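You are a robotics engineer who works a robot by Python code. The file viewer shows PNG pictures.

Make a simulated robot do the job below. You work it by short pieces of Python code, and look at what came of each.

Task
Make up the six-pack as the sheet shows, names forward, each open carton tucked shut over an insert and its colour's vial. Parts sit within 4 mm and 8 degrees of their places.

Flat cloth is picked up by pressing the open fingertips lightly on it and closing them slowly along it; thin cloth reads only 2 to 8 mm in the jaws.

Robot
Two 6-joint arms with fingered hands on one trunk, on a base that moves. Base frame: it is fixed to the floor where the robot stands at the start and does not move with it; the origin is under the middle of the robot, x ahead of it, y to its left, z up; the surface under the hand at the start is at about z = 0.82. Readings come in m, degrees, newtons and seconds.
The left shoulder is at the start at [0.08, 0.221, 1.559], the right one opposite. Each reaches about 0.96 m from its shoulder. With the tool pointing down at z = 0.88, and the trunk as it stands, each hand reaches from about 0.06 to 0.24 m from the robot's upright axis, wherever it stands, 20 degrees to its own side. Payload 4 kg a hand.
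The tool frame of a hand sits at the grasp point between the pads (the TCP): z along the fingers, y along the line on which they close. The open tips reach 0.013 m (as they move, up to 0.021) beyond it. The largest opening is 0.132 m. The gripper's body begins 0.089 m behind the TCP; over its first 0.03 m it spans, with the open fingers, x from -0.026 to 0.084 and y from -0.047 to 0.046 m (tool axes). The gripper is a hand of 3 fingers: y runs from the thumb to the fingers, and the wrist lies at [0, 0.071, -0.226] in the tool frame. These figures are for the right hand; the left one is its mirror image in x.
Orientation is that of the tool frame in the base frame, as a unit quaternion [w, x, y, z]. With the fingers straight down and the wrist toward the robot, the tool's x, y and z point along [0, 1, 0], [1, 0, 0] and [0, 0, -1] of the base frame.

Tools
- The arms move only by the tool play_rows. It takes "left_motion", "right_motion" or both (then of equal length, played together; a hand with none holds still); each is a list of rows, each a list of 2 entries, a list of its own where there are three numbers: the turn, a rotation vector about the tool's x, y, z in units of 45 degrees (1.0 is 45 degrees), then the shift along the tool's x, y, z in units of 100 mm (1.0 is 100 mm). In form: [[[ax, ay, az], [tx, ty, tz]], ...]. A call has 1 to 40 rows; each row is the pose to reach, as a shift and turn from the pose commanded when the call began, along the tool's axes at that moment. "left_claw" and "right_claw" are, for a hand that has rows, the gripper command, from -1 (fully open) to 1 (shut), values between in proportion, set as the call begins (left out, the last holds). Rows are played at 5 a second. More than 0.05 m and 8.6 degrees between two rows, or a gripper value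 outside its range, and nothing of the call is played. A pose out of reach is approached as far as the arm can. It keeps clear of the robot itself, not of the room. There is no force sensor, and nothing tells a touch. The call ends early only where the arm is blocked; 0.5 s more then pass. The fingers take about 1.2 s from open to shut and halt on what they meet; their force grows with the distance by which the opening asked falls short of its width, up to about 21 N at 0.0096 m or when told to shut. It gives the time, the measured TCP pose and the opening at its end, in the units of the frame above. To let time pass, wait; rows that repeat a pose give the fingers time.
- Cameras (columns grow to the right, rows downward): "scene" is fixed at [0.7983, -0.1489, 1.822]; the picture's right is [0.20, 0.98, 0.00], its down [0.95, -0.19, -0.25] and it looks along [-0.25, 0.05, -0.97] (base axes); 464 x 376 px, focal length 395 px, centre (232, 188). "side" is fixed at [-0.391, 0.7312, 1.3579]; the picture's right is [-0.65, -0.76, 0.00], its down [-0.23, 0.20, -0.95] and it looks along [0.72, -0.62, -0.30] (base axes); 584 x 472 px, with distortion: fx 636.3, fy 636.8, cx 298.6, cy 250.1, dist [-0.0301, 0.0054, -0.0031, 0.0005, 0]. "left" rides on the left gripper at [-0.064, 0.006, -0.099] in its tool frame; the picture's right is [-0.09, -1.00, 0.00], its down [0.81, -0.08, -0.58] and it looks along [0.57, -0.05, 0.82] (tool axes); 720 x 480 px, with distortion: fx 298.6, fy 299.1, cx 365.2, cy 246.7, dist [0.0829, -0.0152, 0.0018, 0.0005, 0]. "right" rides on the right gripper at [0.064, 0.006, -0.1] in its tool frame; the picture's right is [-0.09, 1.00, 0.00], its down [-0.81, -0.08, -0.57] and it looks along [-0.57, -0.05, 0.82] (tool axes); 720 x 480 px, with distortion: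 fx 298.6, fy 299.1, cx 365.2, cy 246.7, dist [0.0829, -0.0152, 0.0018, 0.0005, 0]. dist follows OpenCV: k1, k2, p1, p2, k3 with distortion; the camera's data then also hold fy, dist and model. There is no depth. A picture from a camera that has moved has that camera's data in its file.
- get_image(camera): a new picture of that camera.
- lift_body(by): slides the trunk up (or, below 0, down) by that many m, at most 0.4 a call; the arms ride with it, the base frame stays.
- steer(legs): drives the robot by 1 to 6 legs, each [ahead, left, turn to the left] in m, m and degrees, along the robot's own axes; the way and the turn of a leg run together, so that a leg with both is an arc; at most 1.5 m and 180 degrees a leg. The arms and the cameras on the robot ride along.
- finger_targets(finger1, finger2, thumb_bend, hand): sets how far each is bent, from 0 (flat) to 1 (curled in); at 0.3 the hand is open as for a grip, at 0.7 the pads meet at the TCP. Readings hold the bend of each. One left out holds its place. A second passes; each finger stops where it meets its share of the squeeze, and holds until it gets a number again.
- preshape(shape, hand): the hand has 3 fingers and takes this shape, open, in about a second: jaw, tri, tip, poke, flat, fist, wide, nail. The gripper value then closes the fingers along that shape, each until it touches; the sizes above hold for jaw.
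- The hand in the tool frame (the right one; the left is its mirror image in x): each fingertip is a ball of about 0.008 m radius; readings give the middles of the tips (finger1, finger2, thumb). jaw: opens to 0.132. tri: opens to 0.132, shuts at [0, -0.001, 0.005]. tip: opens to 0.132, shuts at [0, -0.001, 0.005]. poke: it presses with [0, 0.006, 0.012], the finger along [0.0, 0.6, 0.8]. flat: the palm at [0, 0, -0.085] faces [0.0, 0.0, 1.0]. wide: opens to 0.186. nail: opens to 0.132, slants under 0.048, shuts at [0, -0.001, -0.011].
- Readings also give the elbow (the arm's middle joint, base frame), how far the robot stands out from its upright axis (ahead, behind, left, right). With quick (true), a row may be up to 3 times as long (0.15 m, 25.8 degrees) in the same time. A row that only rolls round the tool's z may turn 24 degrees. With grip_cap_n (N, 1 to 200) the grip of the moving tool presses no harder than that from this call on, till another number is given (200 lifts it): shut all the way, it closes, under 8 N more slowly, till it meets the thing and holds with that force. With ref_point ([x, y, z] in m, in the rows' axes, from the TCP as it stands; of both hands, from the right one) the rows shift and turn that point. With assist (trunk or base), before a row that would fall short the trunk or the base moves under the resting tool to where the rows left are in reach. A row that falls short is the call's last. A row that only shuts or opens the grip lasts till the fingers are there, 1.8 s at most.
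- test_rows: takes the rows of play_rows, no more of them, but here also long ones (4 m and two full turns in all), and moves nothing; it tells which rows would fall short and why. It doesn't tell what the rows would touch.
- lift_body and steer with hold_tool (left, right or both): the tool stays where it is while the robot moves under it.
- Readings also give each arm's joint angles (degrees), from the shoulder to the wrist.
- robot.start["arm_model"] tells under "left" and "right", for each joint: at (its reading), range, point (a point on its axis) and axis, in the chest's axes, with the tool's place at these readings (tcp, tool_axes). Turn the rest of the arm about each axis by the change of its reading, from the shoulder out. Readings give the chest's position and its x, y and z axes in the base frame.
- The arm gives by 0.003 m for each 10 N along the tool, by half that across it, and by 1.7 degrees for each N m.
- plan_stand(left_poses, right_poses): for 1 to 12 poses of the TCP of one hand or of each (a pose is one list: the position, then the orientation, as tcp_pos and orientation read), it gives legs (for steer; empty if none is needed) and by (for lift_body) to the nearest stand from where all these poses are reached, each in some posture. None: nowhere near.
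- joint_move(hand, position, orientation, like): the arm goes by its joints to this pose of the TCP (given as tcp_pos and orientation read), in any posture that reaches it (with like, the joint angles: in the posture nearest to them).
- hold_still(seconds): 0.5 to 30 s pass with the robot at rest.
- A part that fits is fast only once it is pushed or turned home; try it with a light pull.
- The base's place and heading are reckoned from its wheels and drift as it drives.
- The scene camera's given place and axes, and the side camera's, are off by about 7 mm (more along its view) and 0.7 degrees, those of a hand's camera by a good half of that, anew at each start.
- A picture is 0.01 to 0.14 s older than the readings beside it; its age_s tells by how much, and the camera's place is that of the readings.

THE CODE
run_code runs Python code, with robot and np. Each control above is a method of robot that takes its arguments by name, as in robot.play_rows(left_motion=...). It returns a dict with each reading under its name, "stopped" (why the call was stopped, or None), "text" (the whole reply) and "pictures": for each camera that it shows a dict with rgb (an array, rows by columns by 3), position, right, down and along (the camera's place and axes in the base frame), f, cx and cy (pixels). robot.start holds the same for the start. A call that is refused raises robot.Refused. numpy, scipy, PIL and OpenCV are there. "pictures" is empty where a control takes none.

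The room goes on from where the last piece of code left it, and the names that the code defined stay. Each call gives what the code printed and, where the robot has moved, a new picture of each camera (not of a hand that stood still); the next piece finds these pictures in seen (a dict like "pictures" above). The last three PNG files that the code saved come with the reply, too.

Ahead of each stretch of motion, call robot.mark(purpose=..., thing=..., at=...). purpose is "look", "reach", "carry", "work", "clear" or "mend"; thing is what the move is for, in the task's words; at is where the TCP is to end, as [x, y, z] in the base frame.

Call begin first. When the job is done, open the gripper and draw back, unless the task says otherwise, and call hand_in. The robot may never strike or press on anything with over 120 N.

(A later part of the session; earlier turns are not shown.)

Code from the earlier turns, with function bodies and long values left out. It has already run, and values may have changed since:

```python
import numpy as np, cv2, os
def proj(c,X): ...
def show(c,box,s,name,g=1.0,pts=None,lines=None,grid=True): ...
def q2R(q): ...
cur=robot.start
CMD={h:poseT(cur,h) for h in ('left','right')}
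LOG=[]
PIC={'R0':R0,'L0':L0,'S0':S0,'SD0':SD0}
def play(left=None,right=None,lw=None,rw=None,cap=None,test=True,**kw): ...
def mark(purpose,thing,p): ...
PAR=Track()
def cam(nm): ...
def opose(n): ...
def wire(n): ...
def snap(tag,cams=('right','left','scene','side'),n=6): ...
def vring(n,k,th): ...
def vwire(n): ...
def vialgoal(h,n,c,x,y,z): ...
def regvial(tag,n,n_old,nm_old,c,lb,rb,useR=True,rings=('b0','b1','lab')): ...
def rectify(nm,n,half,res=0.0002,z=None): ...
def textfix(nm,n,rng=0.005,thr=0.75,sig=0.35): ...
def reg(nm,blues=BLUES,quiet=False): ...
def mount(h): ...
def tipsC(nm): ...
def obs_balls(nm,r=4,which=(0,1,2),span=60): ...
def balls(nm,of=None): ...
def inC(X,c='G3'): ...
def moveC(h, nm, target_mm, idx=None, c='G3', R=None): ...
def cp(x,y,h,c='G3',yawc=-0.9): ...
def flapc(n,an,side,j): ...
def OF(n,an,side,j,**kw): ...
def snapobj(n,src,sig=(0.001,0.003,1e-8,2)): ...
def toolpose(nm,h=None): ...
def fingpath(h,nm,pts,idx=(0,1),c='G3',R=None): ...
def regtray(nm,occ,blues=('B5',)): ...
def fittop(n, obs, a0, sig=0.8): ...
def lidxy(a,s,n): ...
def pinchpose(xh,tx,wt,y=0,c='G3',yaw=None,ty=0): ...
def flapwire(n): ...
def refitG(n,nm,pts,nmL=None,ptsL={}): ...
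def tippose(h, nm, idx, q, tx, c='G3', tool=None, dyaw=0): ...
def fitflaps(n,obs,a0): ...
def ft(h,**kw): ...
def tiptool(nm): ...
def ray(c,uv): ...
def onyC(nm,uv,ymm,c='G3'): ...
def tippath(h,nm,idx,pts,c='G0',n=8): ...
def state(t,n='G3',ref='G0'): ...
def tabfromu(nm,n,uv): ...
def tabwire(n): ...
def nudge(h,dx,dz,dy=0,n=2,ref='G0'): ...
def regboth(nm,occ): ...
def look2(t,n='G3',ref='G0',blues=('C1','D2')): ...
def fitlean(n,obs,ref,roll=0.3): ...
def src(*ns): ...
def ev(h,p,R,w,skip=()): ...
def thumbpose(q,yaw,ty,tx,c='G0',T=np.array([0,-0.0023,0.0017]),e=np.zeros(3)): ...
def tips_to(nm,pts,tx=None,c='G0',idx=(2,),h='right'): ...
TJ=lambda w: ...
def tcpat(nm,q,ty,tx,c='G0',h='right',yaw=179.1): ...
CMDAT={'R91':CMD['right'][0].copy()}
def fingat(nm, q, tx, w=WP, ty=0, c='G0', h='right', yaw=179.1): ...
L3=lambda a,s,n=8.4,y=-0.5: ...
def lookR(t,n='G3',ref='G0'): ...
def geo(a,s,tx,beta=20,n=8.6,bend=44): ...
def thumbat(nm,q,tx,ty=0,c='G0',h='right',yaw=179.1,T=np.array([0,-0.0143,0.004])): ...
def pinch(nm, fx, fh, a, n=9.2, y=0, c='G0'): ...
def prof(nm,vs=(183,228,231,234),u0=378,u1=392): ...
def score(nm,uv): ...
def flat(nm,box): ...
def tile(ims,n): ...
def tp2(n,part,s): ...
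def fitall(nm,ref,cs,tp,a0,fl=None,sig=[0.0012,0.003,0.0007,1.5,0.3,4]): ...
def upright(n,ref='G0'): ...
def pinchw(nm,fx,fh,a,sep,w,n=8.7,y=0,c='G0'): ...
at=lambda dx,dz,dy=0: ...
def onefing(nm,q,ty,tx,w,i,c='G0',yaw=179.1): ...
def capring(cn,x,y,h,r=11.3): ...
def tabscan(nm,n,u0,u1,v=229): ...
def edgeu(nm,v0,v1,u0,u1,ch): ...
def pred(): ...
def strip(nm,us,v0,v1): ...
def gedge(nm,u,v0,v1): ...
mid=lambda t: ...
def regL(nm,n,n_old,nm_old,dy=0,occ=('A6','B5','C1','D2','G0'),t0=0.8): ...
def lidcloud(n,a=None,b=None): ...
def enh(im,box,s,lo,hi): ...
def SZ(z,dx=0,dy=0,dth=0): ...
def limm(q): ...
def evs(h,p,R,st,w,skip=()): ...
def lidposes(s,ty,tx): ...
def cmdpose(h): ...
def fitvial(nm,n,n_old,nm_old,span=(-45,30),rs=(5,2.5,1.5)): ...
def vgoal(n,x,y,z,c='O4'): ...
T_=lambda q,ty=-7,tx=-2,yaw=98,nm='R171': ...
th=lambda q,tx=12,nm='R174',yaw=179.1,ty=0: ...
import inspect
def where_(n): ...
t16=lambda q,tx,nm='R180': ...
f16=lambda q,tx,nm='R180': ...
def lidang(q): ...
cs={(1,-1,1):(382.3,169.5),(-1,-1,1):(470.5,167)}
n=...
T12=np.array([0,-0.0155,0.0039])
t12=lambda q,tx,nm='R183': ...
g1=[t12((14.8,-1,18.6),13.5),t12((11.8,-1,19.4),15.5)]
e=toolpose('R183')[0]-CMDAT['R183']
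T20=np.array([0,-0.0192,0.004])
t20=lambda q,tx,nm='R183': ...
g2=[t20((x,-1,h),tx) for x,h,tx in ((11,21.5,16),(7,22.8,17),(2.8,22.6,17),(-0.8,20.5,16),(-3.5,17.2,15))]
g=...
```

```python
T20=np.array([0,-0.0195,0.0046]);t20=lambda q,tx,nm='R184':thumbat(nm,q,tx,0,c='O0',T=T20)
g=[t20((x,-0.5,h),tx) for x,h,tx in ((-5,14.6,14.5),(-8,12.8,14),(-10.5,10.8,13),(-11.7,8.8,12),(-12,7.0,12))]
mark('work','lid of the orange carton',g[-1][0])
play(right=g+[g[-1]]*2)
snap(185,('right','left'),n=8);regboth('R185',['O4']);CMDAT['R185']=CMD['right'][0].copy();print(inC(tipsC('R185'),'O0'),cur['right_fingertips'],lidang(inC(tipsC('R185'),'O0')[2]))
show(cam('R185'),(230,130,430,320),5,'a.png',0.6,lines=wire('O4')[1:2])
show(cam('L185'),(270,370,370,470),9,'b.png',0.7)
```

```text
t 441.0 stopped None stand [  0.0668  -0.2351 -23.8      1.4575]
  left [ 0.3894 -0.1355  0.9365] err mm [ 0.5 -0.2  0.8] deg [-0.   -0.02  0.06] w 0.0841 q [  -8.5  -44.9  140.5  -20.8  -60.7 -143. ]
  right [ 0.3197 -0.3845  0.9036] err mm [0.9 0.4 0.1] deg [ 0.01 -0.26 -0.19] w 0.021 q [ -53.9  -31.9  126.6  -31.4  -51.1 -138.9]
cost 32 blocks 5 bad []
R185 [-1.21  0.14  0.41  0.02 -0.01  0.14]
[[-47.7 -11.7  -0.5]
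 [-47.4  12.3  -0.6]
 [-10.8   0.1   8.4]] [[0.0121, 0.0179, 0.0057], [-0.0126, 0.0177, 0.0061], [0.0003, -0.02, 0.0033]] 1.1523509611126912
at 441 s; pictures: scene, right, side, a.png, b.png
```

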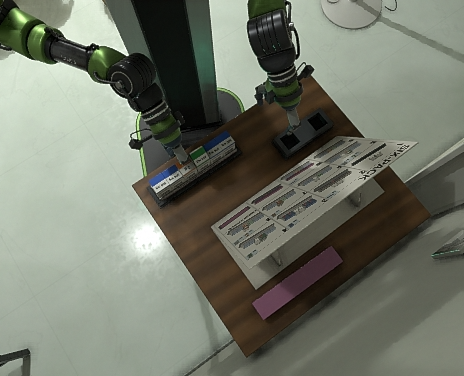

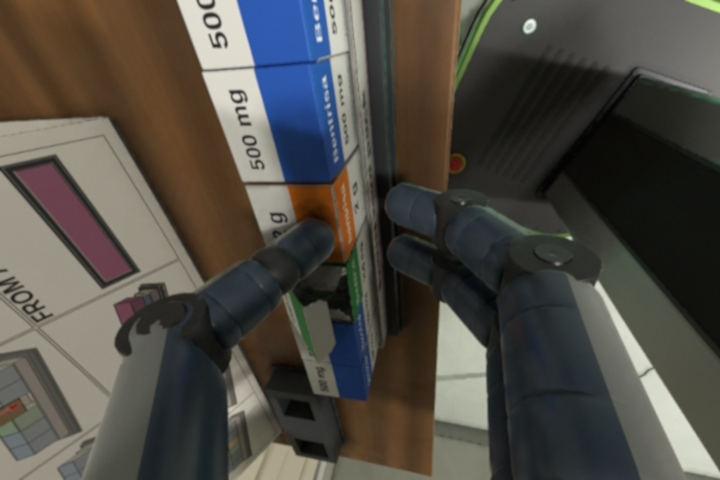

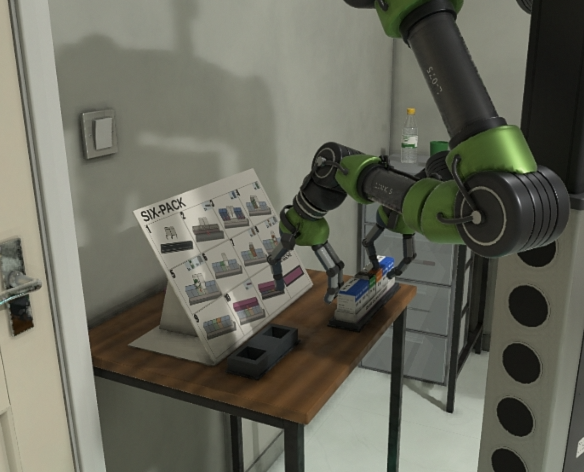

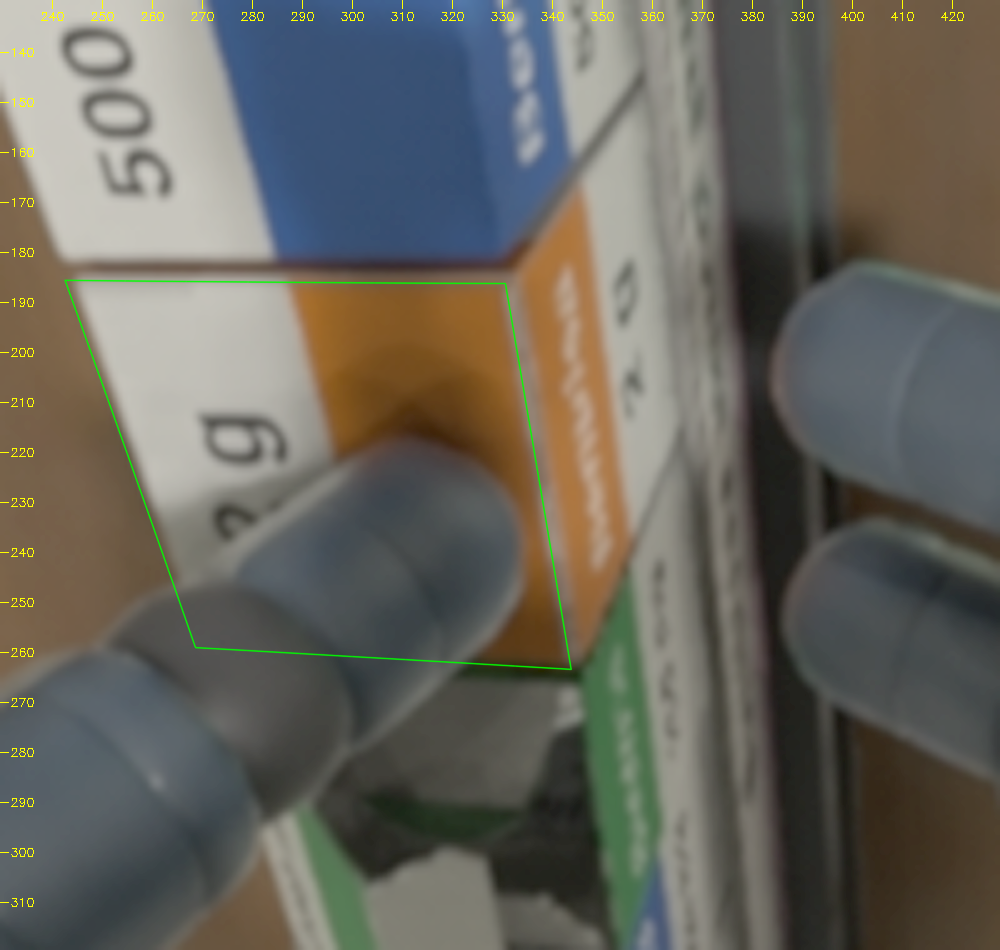

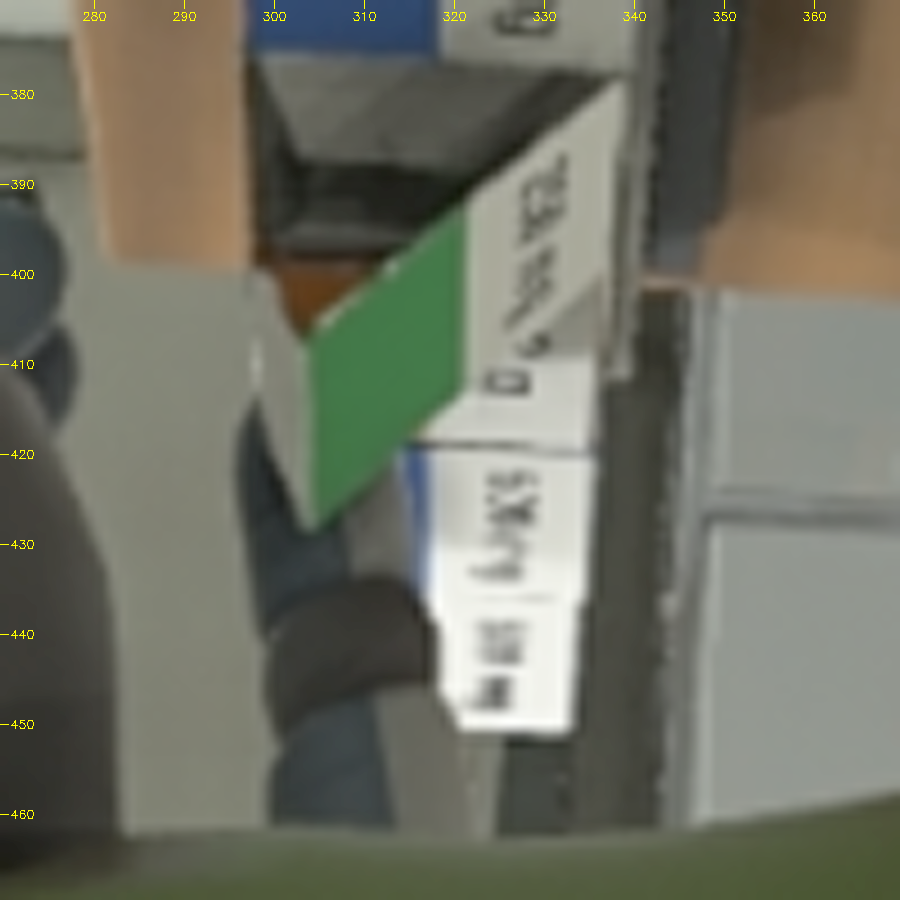

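```python
g=nudge('right',-0.3,-1.8,0,n=1,ref='O0')
play(right=g+[g[-1]]*3)
snap(186,('right',),n=6)
print(cur['right_fingertips'])
g=nudge('right',1.5,11,0,n=4,ref='O0')
play(right=g)
snap(187,('right','left'),n=8);regboth('R187',['O4']);CMDAT['R187']=CMD['right'][0].copy();print(inC(tipsC('R187'),'O0'),cur['right_fingertips'])
show(cam('R186'),(230,130,430,320),5,'c.png',0.6)
show(cam('R187'),(230,130,430,320),5,'a.png',0.6,lines=wire('O4')[1:2])
show(cam('L187'),(270,370,370,470),9,'b.png',0.7)
```

```text
t 441.9 stopped None stand [  0.0668  -0.2351 -23.8      1.4576]
  left [ 0.3891 -0.1356  0.9365] err mm [ 0.2 -0.3  0.8] deg [-0.   -0.02  0.06] w 0.0841 q [  -8.5  -44.9  140.5  -20.8  -60.7 -143. ]
  right [ 0.3208 -0.3839  0.9041] err mm [2.2 1.1 2.4] deg [-0.08 -0.57 -0.04] w 0.0183 q [ -54.   -31.9  126.6  -31.7  -51.  -138.7]
[[0.0121, 0.0179, 0.0057], [-0.0126, 0.0177, 0.0061], [-0.0002, -0.0193, 0.0036]]
t 443.1 stopped None stand [  0.0668  -0.2351 -23.8      1.4575]
  left [ 0.3895 -0.1355  0.9366] err mm [ 0.6 -0.2  0.9] deg [-0.   -0.02  0.06] w 0.0841 q [  -8.5  -44.9  140.5  -20.8  -60.8 -143. ]
  right [ 0.3215 -0.3827  0.9135] err mm [1.5 2.3 0.8] deg [ 0.07  0.06 -0.12] w 0.0175 q [ -53.6  -31.5  127.9  -30.3  -52.7 -140.5]
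cost 23 blocks 5 bad []
R187 [-0.97 -0.17  0.52  0.01  0.01  0.1 ]
[[-46.4 -11.6   8.2]
 [-46.1  12.4   8.1]
 [-10.1   0.1  16.7]] [[0.0121, 0.0179, 0.0057], [-0.0126, 0.0177, 0.0061], [-0.0002, -0.0193, 0.0036]]
at 443 s; pictures: scene, right, side, c.png, a.png, b.png
```

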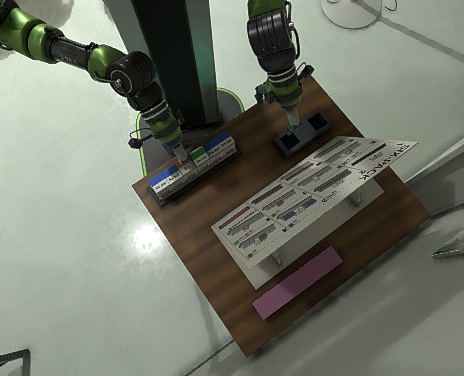

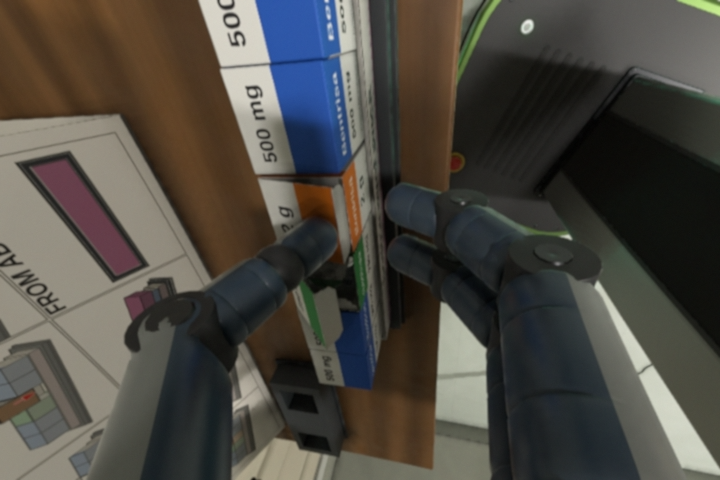

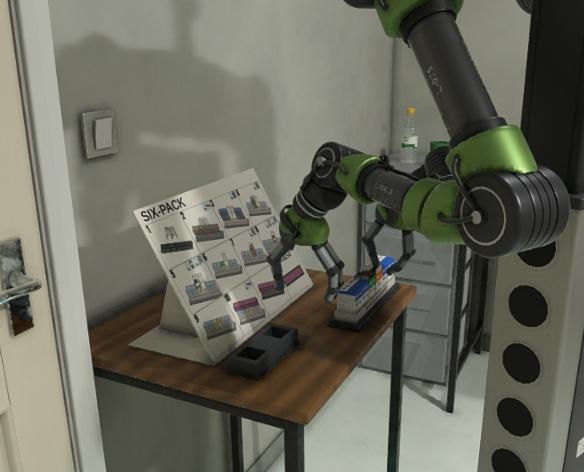

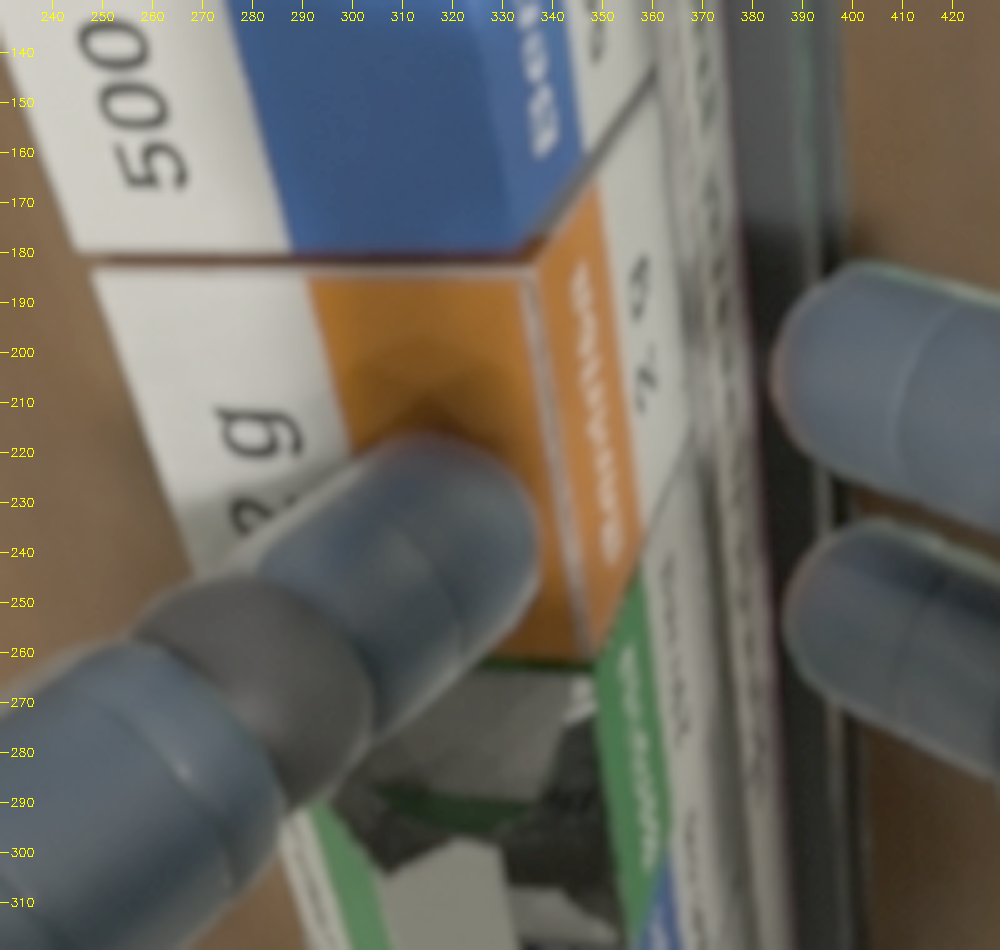

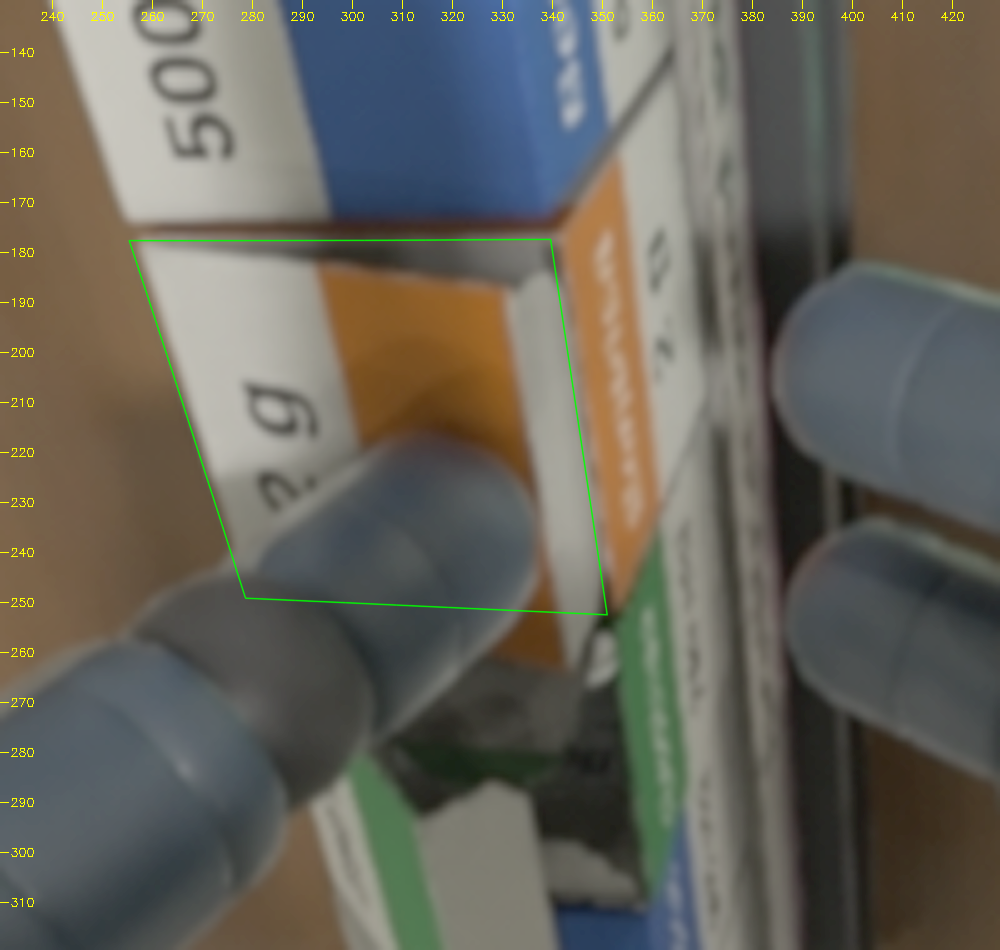

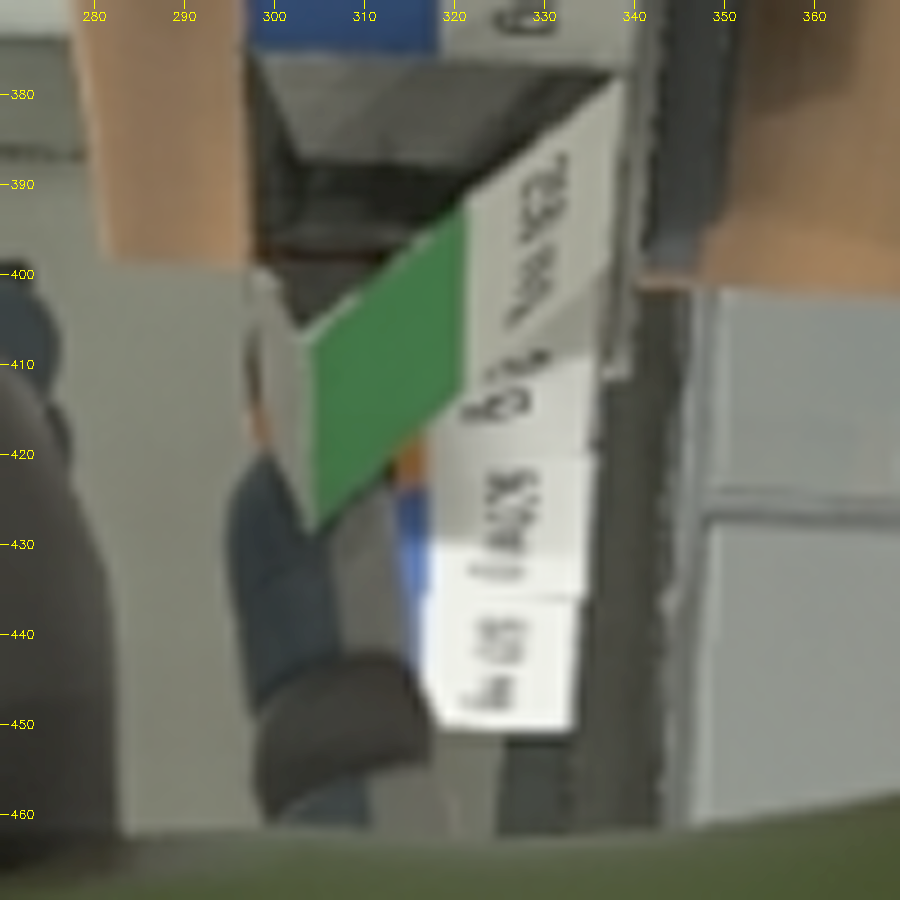

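```python
print([k for k in PIC if k[0] in 'RL' and k[1:].isdigit() and int(k[1:])>=118])
print(PIC['R187'].keys())
print([(k,PAR[k][:2].round(1)) for k in PAR if k.startswith('a_')])
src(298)
show(cam('R187'),(280,240,380,350),9,'a.png',0.6)
show(cam('R176'),(350,220,450,330),9,'b.png',0.6)
```

```text
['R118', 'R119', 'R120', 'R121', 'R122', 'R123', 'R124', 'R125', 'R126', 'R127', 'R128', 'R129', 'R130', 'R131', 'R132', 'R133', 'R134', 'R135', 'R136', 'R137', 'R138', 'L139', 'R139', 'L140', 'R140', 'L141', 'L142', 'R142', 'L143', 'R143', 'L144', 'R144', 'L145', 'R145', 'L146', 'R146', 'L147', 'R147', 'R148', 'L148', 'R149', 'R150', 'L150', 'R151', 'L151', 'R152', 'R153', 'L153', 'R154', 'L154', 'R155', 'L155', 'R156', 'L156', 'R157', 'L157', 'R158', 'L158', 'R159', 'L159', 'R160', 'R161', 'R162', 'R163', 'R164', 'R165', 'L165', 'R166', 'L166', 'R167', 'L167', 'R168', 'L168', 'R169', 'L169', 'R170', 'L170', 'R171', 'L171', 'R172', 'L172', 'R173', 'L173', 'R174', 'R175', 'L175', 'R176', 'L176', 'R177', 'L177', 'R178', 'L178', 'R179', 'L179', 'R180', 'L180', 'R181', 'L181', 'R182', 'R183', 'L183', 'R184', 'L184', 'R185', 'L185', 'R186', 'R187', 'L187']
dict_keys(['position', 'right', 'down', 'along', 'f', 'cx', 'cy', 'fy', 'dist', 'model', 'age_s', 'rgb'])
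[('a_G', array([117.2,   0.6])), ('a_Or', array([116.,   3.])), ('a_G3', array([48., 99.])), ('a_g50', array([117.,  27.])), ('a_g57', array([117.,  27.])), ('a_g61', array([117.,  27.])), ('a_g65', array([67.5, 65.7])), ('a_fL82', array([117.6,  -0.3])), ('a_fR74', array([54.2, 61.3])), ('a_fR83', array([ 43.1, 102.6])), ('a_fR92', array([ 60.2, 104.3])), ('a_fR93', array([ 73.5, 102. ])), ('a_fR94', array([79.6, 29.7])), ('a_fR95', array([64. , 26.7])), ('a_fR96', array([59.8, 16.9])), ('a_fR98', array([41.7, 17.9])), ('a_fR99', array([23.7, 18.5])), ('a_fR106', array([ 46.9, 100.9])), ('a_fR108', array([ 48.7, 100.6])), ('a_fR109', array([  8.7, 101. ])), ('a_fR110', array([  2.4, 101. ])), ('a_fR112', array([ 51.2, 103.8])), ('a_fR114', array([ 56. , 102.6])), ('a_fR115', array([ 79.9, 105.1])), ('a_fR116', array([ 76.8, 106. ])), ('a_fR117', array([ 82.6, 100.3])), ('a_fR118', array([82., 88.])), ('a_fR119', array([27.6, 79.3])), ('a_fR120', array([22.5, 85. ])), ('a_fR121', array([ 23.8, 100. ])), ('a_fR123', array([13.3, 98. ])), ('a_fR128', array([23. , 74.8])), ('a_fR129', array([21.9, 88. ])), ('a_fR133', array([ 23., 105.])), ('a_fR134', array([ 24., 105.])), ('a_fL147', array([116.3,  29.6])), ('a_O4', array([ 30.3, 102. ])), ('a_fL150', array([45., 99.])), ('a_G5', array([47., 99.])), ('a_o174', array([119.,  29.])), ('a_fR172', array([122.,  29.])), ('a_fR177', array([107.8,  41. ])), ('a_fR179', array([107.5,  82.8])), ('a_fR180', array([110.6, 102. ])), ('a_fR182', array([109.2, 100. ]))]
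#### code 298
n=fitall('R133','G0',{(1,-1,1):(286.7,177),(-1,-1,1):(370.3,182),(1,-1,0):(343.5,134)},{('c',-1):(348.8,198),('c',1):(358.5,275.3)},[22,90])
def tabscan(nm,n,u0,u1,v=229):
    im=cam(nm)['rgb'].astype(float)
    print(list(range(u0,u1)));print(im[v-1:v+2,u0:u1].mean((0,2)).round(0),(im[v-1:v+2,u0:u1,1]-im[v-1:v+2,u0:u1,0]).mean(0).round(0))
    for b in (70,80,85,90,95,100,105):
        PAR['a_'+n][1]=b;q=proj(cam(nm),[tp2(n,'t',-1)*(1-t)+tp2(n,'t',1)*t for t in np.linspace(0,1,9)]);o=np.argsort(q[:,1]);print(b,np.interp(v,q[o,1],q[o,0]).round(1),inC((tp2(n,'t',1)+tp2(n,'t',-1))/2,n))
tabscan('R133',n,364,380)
at 443 s; pictures: a.png, b.png
```

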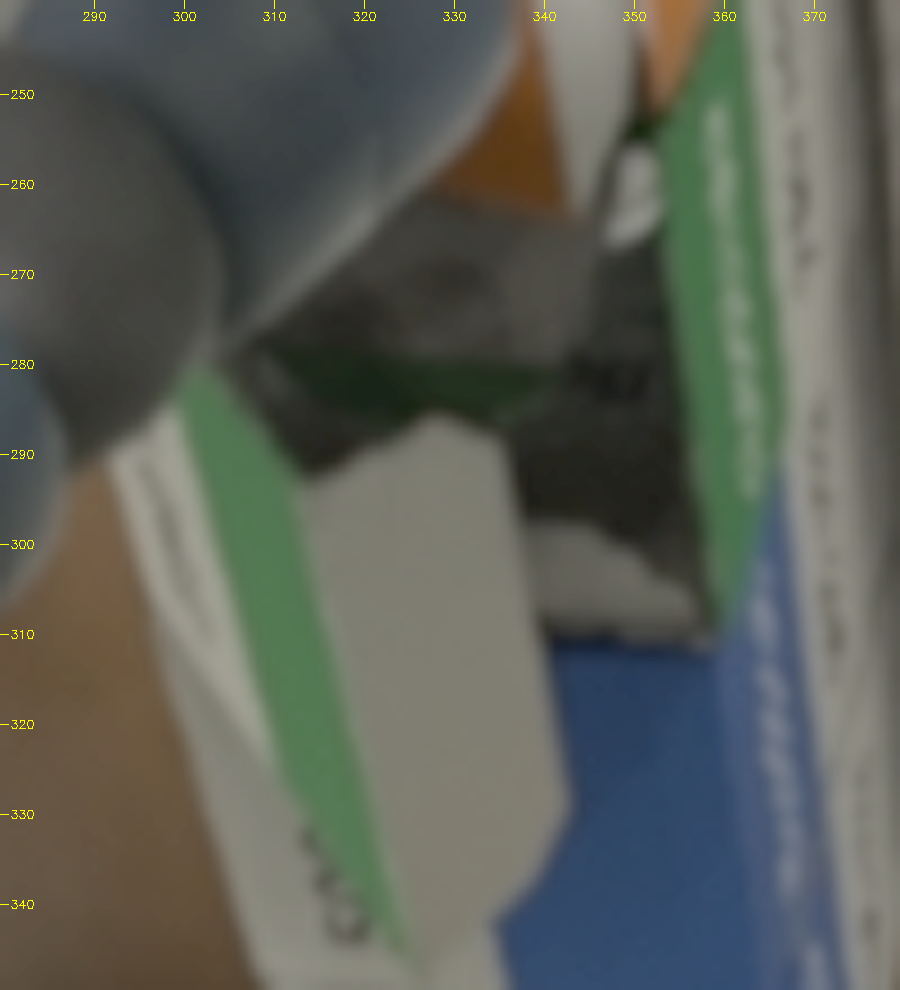

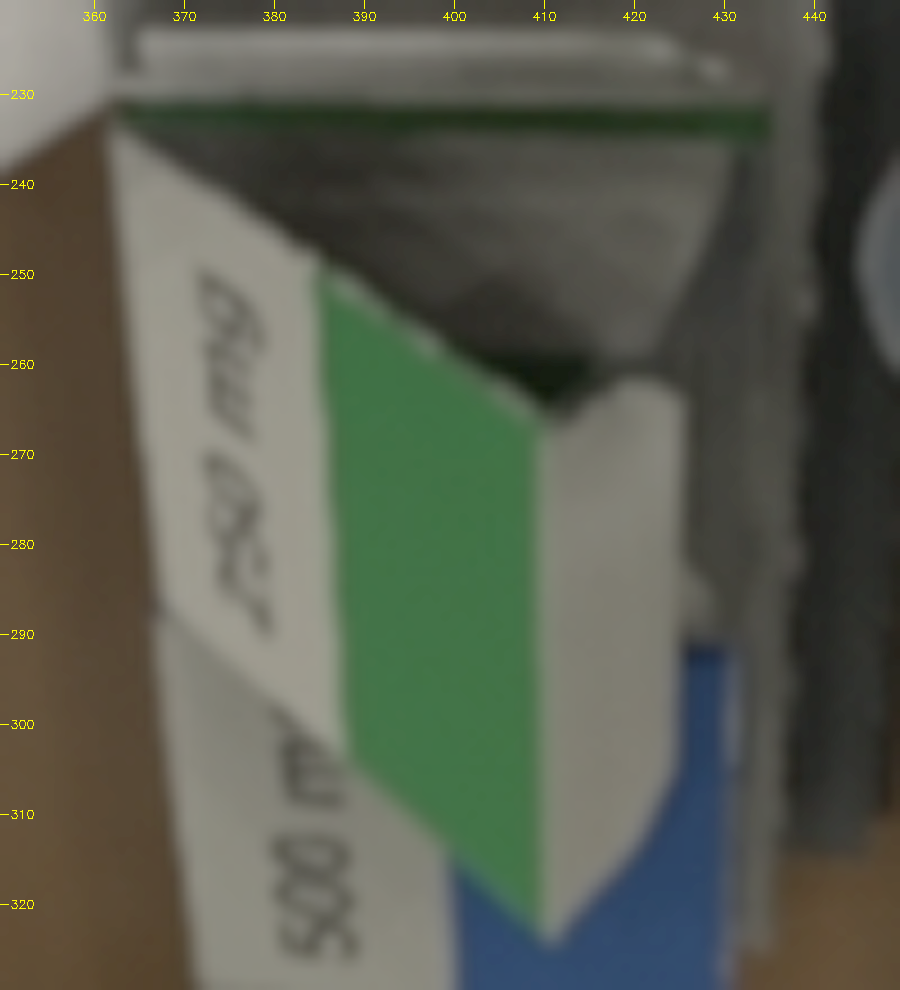

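```python
n=fitall('R176','G0',{(1,-1,1):(361.7,233.8),(-1,-1,1):(434.5,235.5),(-1,1,1):(431,292)},{('c',-1):(409.3,266.3),('c',1):(410,324.3),('k',-1):(420,261),('t',-1):(425.7,263.5),('t',1):(424.7,305),('k',1):(421,313.5)},[47,99])
show(cam('R176'),(350,220,450,330),9,'a.png',0.6,lines=tabwire(n)+wire(n)[1:2])
n=fitall('R187','G0',{(-1,-1,1):(352.3,255.3),(-1,1,1):(359.3,312.3)},{('c',-1):(313,294),('c',1):(326,348.5),('k',-1):(328,285.3),('t',-1):(335.3,288),('t',1):(343,329),('k',1):(339,337.5)},[47,99])
show(cam('R187'),(280,240,380,350),9,'b.png',0.6,lines=tabwire(n)+wire(n)[1:2])
tile([(cam(k),(260,120,480,340)) for k in ('R135','R136','R137','R138','R139','R140')],'c.png') if False else None
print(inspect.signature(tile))
for r in LOG[-1:]: print(r.keys())
```

```text
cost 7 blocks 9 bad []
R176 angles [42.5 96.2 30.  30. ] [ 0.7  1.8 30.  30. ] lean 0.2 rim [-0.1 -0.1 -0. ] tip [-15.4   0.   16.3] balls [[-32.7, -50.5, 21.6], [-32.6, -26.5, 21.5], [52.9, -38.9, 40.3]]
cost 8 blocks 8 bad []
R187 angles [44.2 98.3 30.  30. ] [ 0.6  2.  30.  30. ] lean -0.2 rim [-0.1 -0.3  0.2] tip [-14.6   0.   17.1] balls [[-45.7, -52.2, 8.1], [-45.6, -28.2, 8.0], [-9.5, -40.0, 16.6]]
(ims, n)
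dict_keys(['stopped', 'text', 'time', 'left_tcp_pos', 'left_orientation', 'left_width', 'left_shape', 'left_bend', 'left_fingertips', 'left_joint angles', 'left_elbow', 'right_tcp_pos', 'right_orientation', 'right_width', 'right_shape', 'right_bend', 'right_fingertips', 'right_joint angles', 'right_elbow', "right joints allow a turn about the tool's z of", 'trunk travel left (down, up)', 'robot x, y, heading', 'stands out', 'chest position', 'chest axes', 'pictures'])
at 443 s; pictures: a.png, b.png
```

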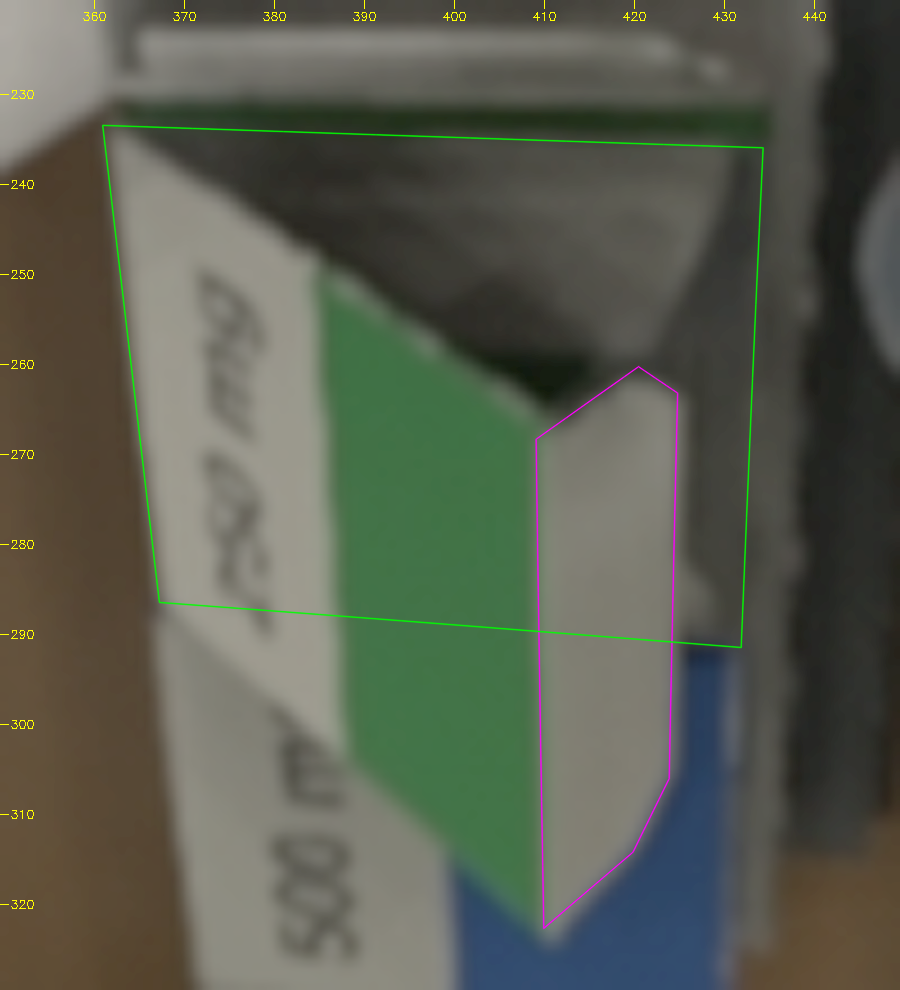

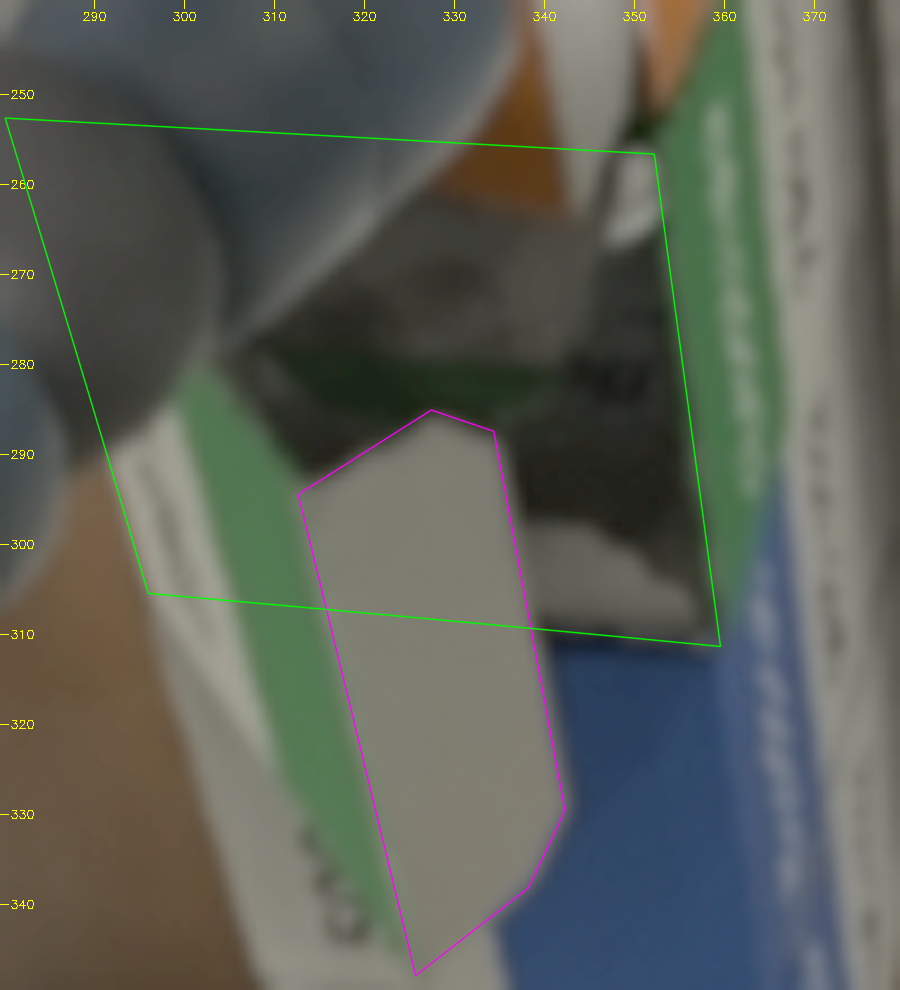

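```python
def tof(nm):
    h='right' if nm[0]=='R' else 'left';best=[]
    for r in LOG:
        if h+'_tcp_pos' not in r: continue
        p=np.array(r[h+'_tcp_pos']);R=q2R(r[h+'_orientation']);c=p+R@np.array([0.064 if h=='right' else -0.064,0.006,-0.1])
        best.append((np.linalg.norm(c-np.array(PIC[nm]['position'])),r['time']))
    best.sort();return [round(t,1) for d,t in best[:3] if d<best[0][0]+0.0002]
names=[k for k in PIC if k[0] in 'RL' and k[1:].isdigit() and int(k[1:])>=133]
pg,Rg=opose('G0');X=pg+Rg@[-0.005,0,0.085]
vis=[]
for k in names:
    c=cam(k);uv=proj(c,[X])[0];d=np.linalg.norm(X-np.array(c['position']))
    if 20<uv[0]<700 and 20<uv[1]<470 and d<0.26 and np.dot(X-np.array(c['position']),c['along'])>0: vis.append(k);print(k,tof(k),uv.round(0),round(d,3))
```

```text
R133 [299.7] [327. 244.] 0.123
R134 [300.8] [349. 250.] 0.116
R135 [301.7] [345. 249.] 0.117
R136 [301.7] [344. 248.] 0.118
R137 [343.4, 290.9] [296. 252.] 0.12
R138 [344.5] [296. 245.] 0.125
R139 [344.5] [295. 247.] 0.125
L142 [353.9] [382.  99.] 0.184
L143 [355.3] [380. 106.] 0.158
L144 [357.2] [385. 124.] 0.111
L145 [358.1] [389. 125.] 0.101
L146 [360.9, 359.5] [393. 137.] 0.083
L147 [360.9, 359.5] [394. 136.] 0.083
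R151 [377.0] [419. 172.] 0.151
R152 [377.7] [409. 180.] 0.146
R153 [379.2] [414. 192.] 0.133
R154 [380.5, 381.6] [421. 210.] 0.122
R155 [380.5, 381.6] [421. 210.] 0.122
R156 [385.2] [313. 279.] 0.101
R157 [386.4] [291. 269.] 0.096
R158 [385.2, 388.6] [317. 279.] 0.103
R165 [410.0] [423. 208.] 0.177
R166 [411.1] [422. 215.] 0.17
R167 [412.2] [426. 228.] 0.161
R168 [413.3] [431. 247.] 0.152
R169 [414.2] [435. 258.] 0.148
R170 [416.0, 415.1] [440. 270.] 0.142
R171 [416.0, 415.1] [441. 270.] 0.142
R172 [420.2, 421.4] [466. 233.] 0.124
R173 [421.4, 420.2] [466. 234.] 0.123
R174 [423.9] [472. 237.] 0.122
R175 [428.1] [403. 287.] 0.153
R176 [428.1] [403. 287.] 0.153
R177 [429.4] [370. 282.] 0.16
R178 [430.6] [371. 270.] 0.168
R179 [431.9] [350. 274.] 0.163
R180 [432.8] [347. 278.] 0.16
R181 [435.7] [431. 296.] 0.156
R182 [435.7] [431. 296.] 0.156
R183 [437.1] [385. 313.] 0.144
R184 [439.3] [335. 314.] 0.148
R185 [441.0, 441.9] [310. 323.] 0.145
R186 [441.0] [308. 323.] 0.146
R187 [443.1] [319. 310.] 0.149
at 443 s; pictures: none, as the robot has not moved
```

```python
for k,fn in (('R139','a.png'),('R154','b.png'),('R170','c.png')):
    uv=proj(cam(k),[X])[0].round().astype(int)
    show(cam(k),(uv[0]-60,uv[1]-65,uv[0]+55,uv[1]+50),8.5,fn,0.6)
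```

```text
at 443 s; pictures: a.png, b.png, c.png
```

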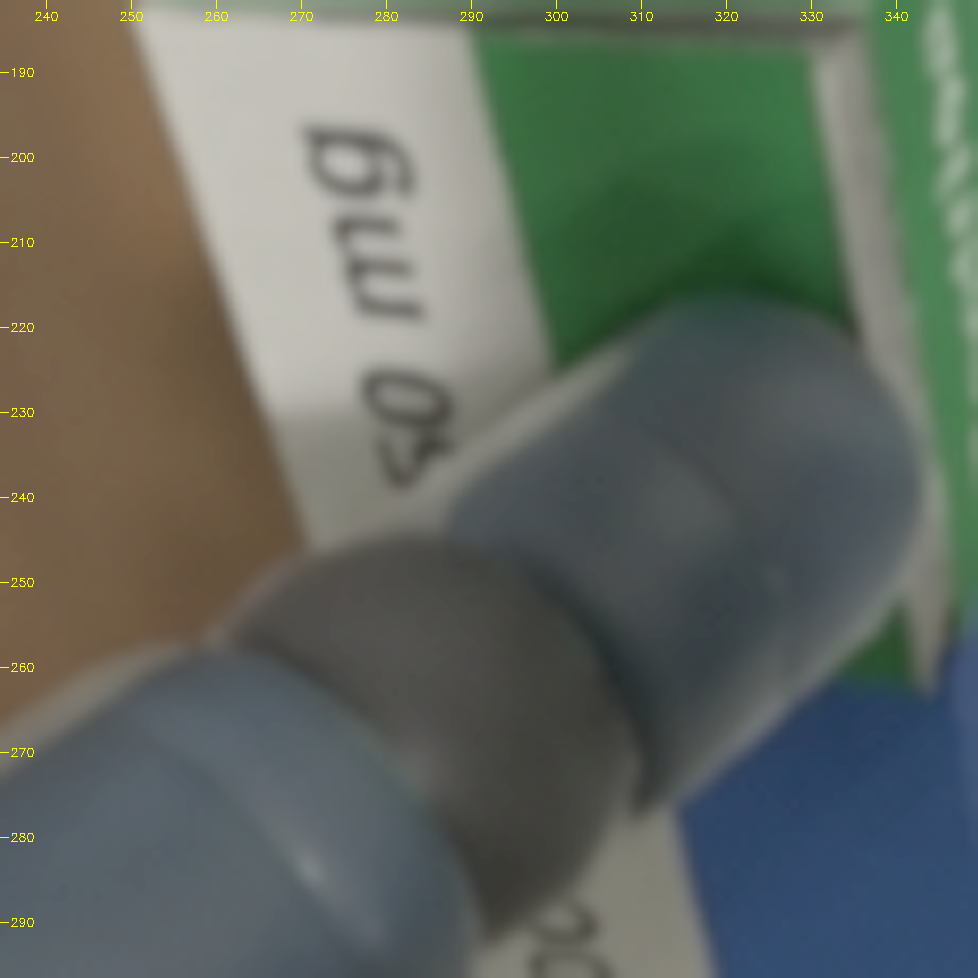

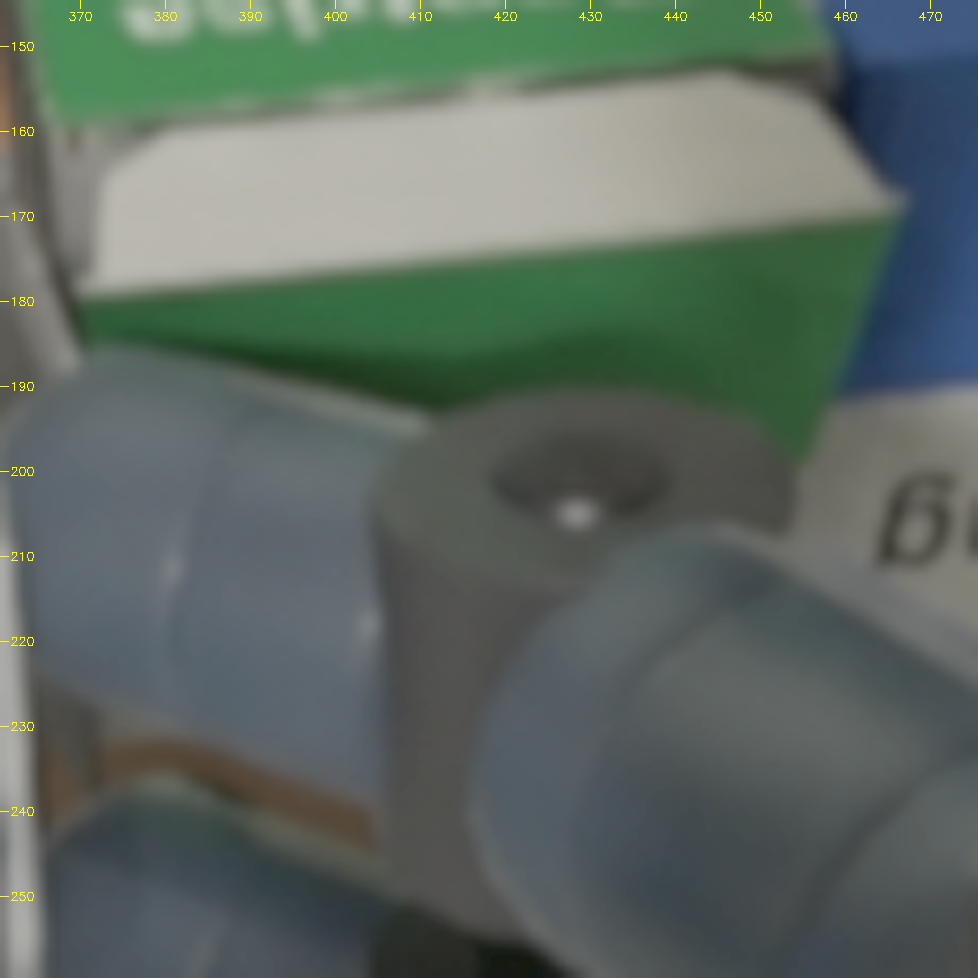

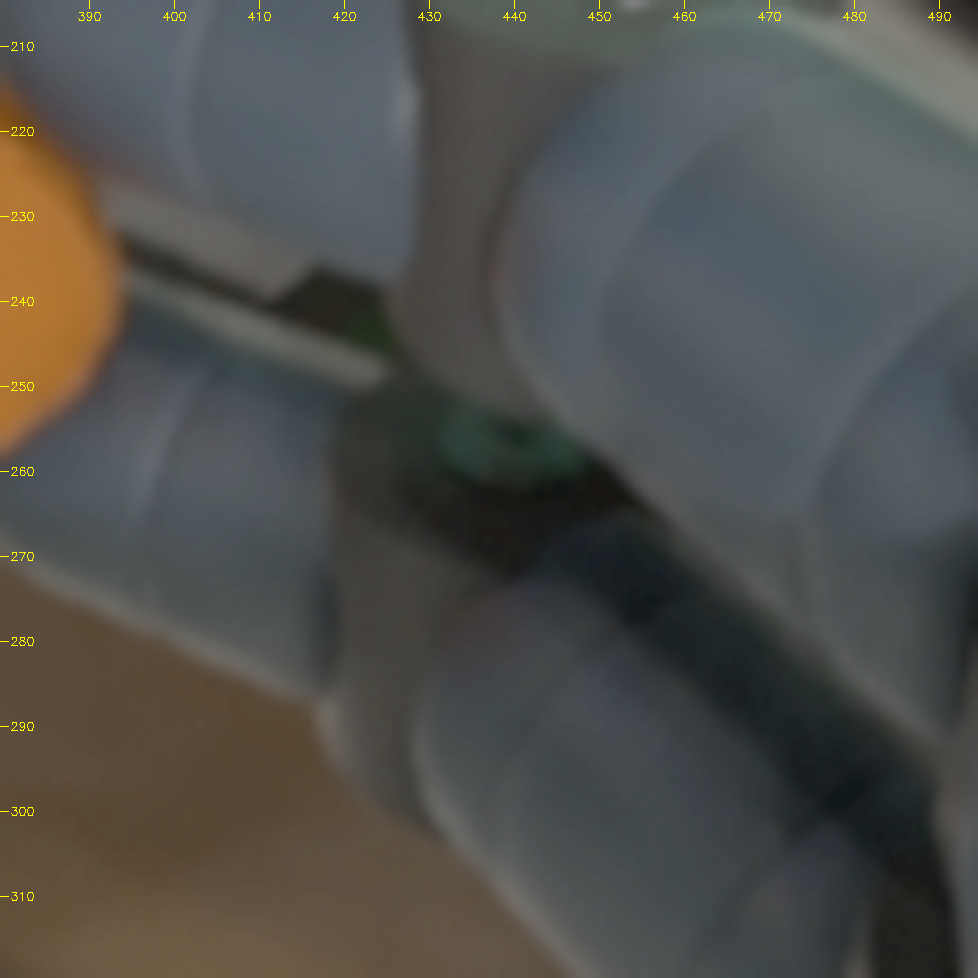

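```python
n=fitall('R187','O0',{(1,-1,1):(257,178.3),(-1,-1,1):(341.7,177.5),(-1,1,1):(352,252.5)},{('c',-1):(330.7,187.7),('c',1):(343,264)},[14,100])
print(lidang(inC(tipsC('R187'),n)[2]))
show(cam('R187'),(300,170,380,275),10,'a.png',0.6,lines=tabwire(n)+wire(n)[1:2])
show(cam('R187'),(300,170,380,275),10,'b.png',0.6)
```

```text
cost 2 blocks 5 bad []
R187 angles [ 14.9 100.   30.   30. ] [ 0.7 30.  30.  30. ] lean -0.4 rim [-0.5  0.2 -0.3] tip [-18.3   0.   -1.6] balls [[-45.9, -12.0, 8.8], [-45.6, 12.0, 8.7], [-9.5, -0.1, 17.1]]
17.41740220048255
at 443 s; pictures: a.png, b.png
```

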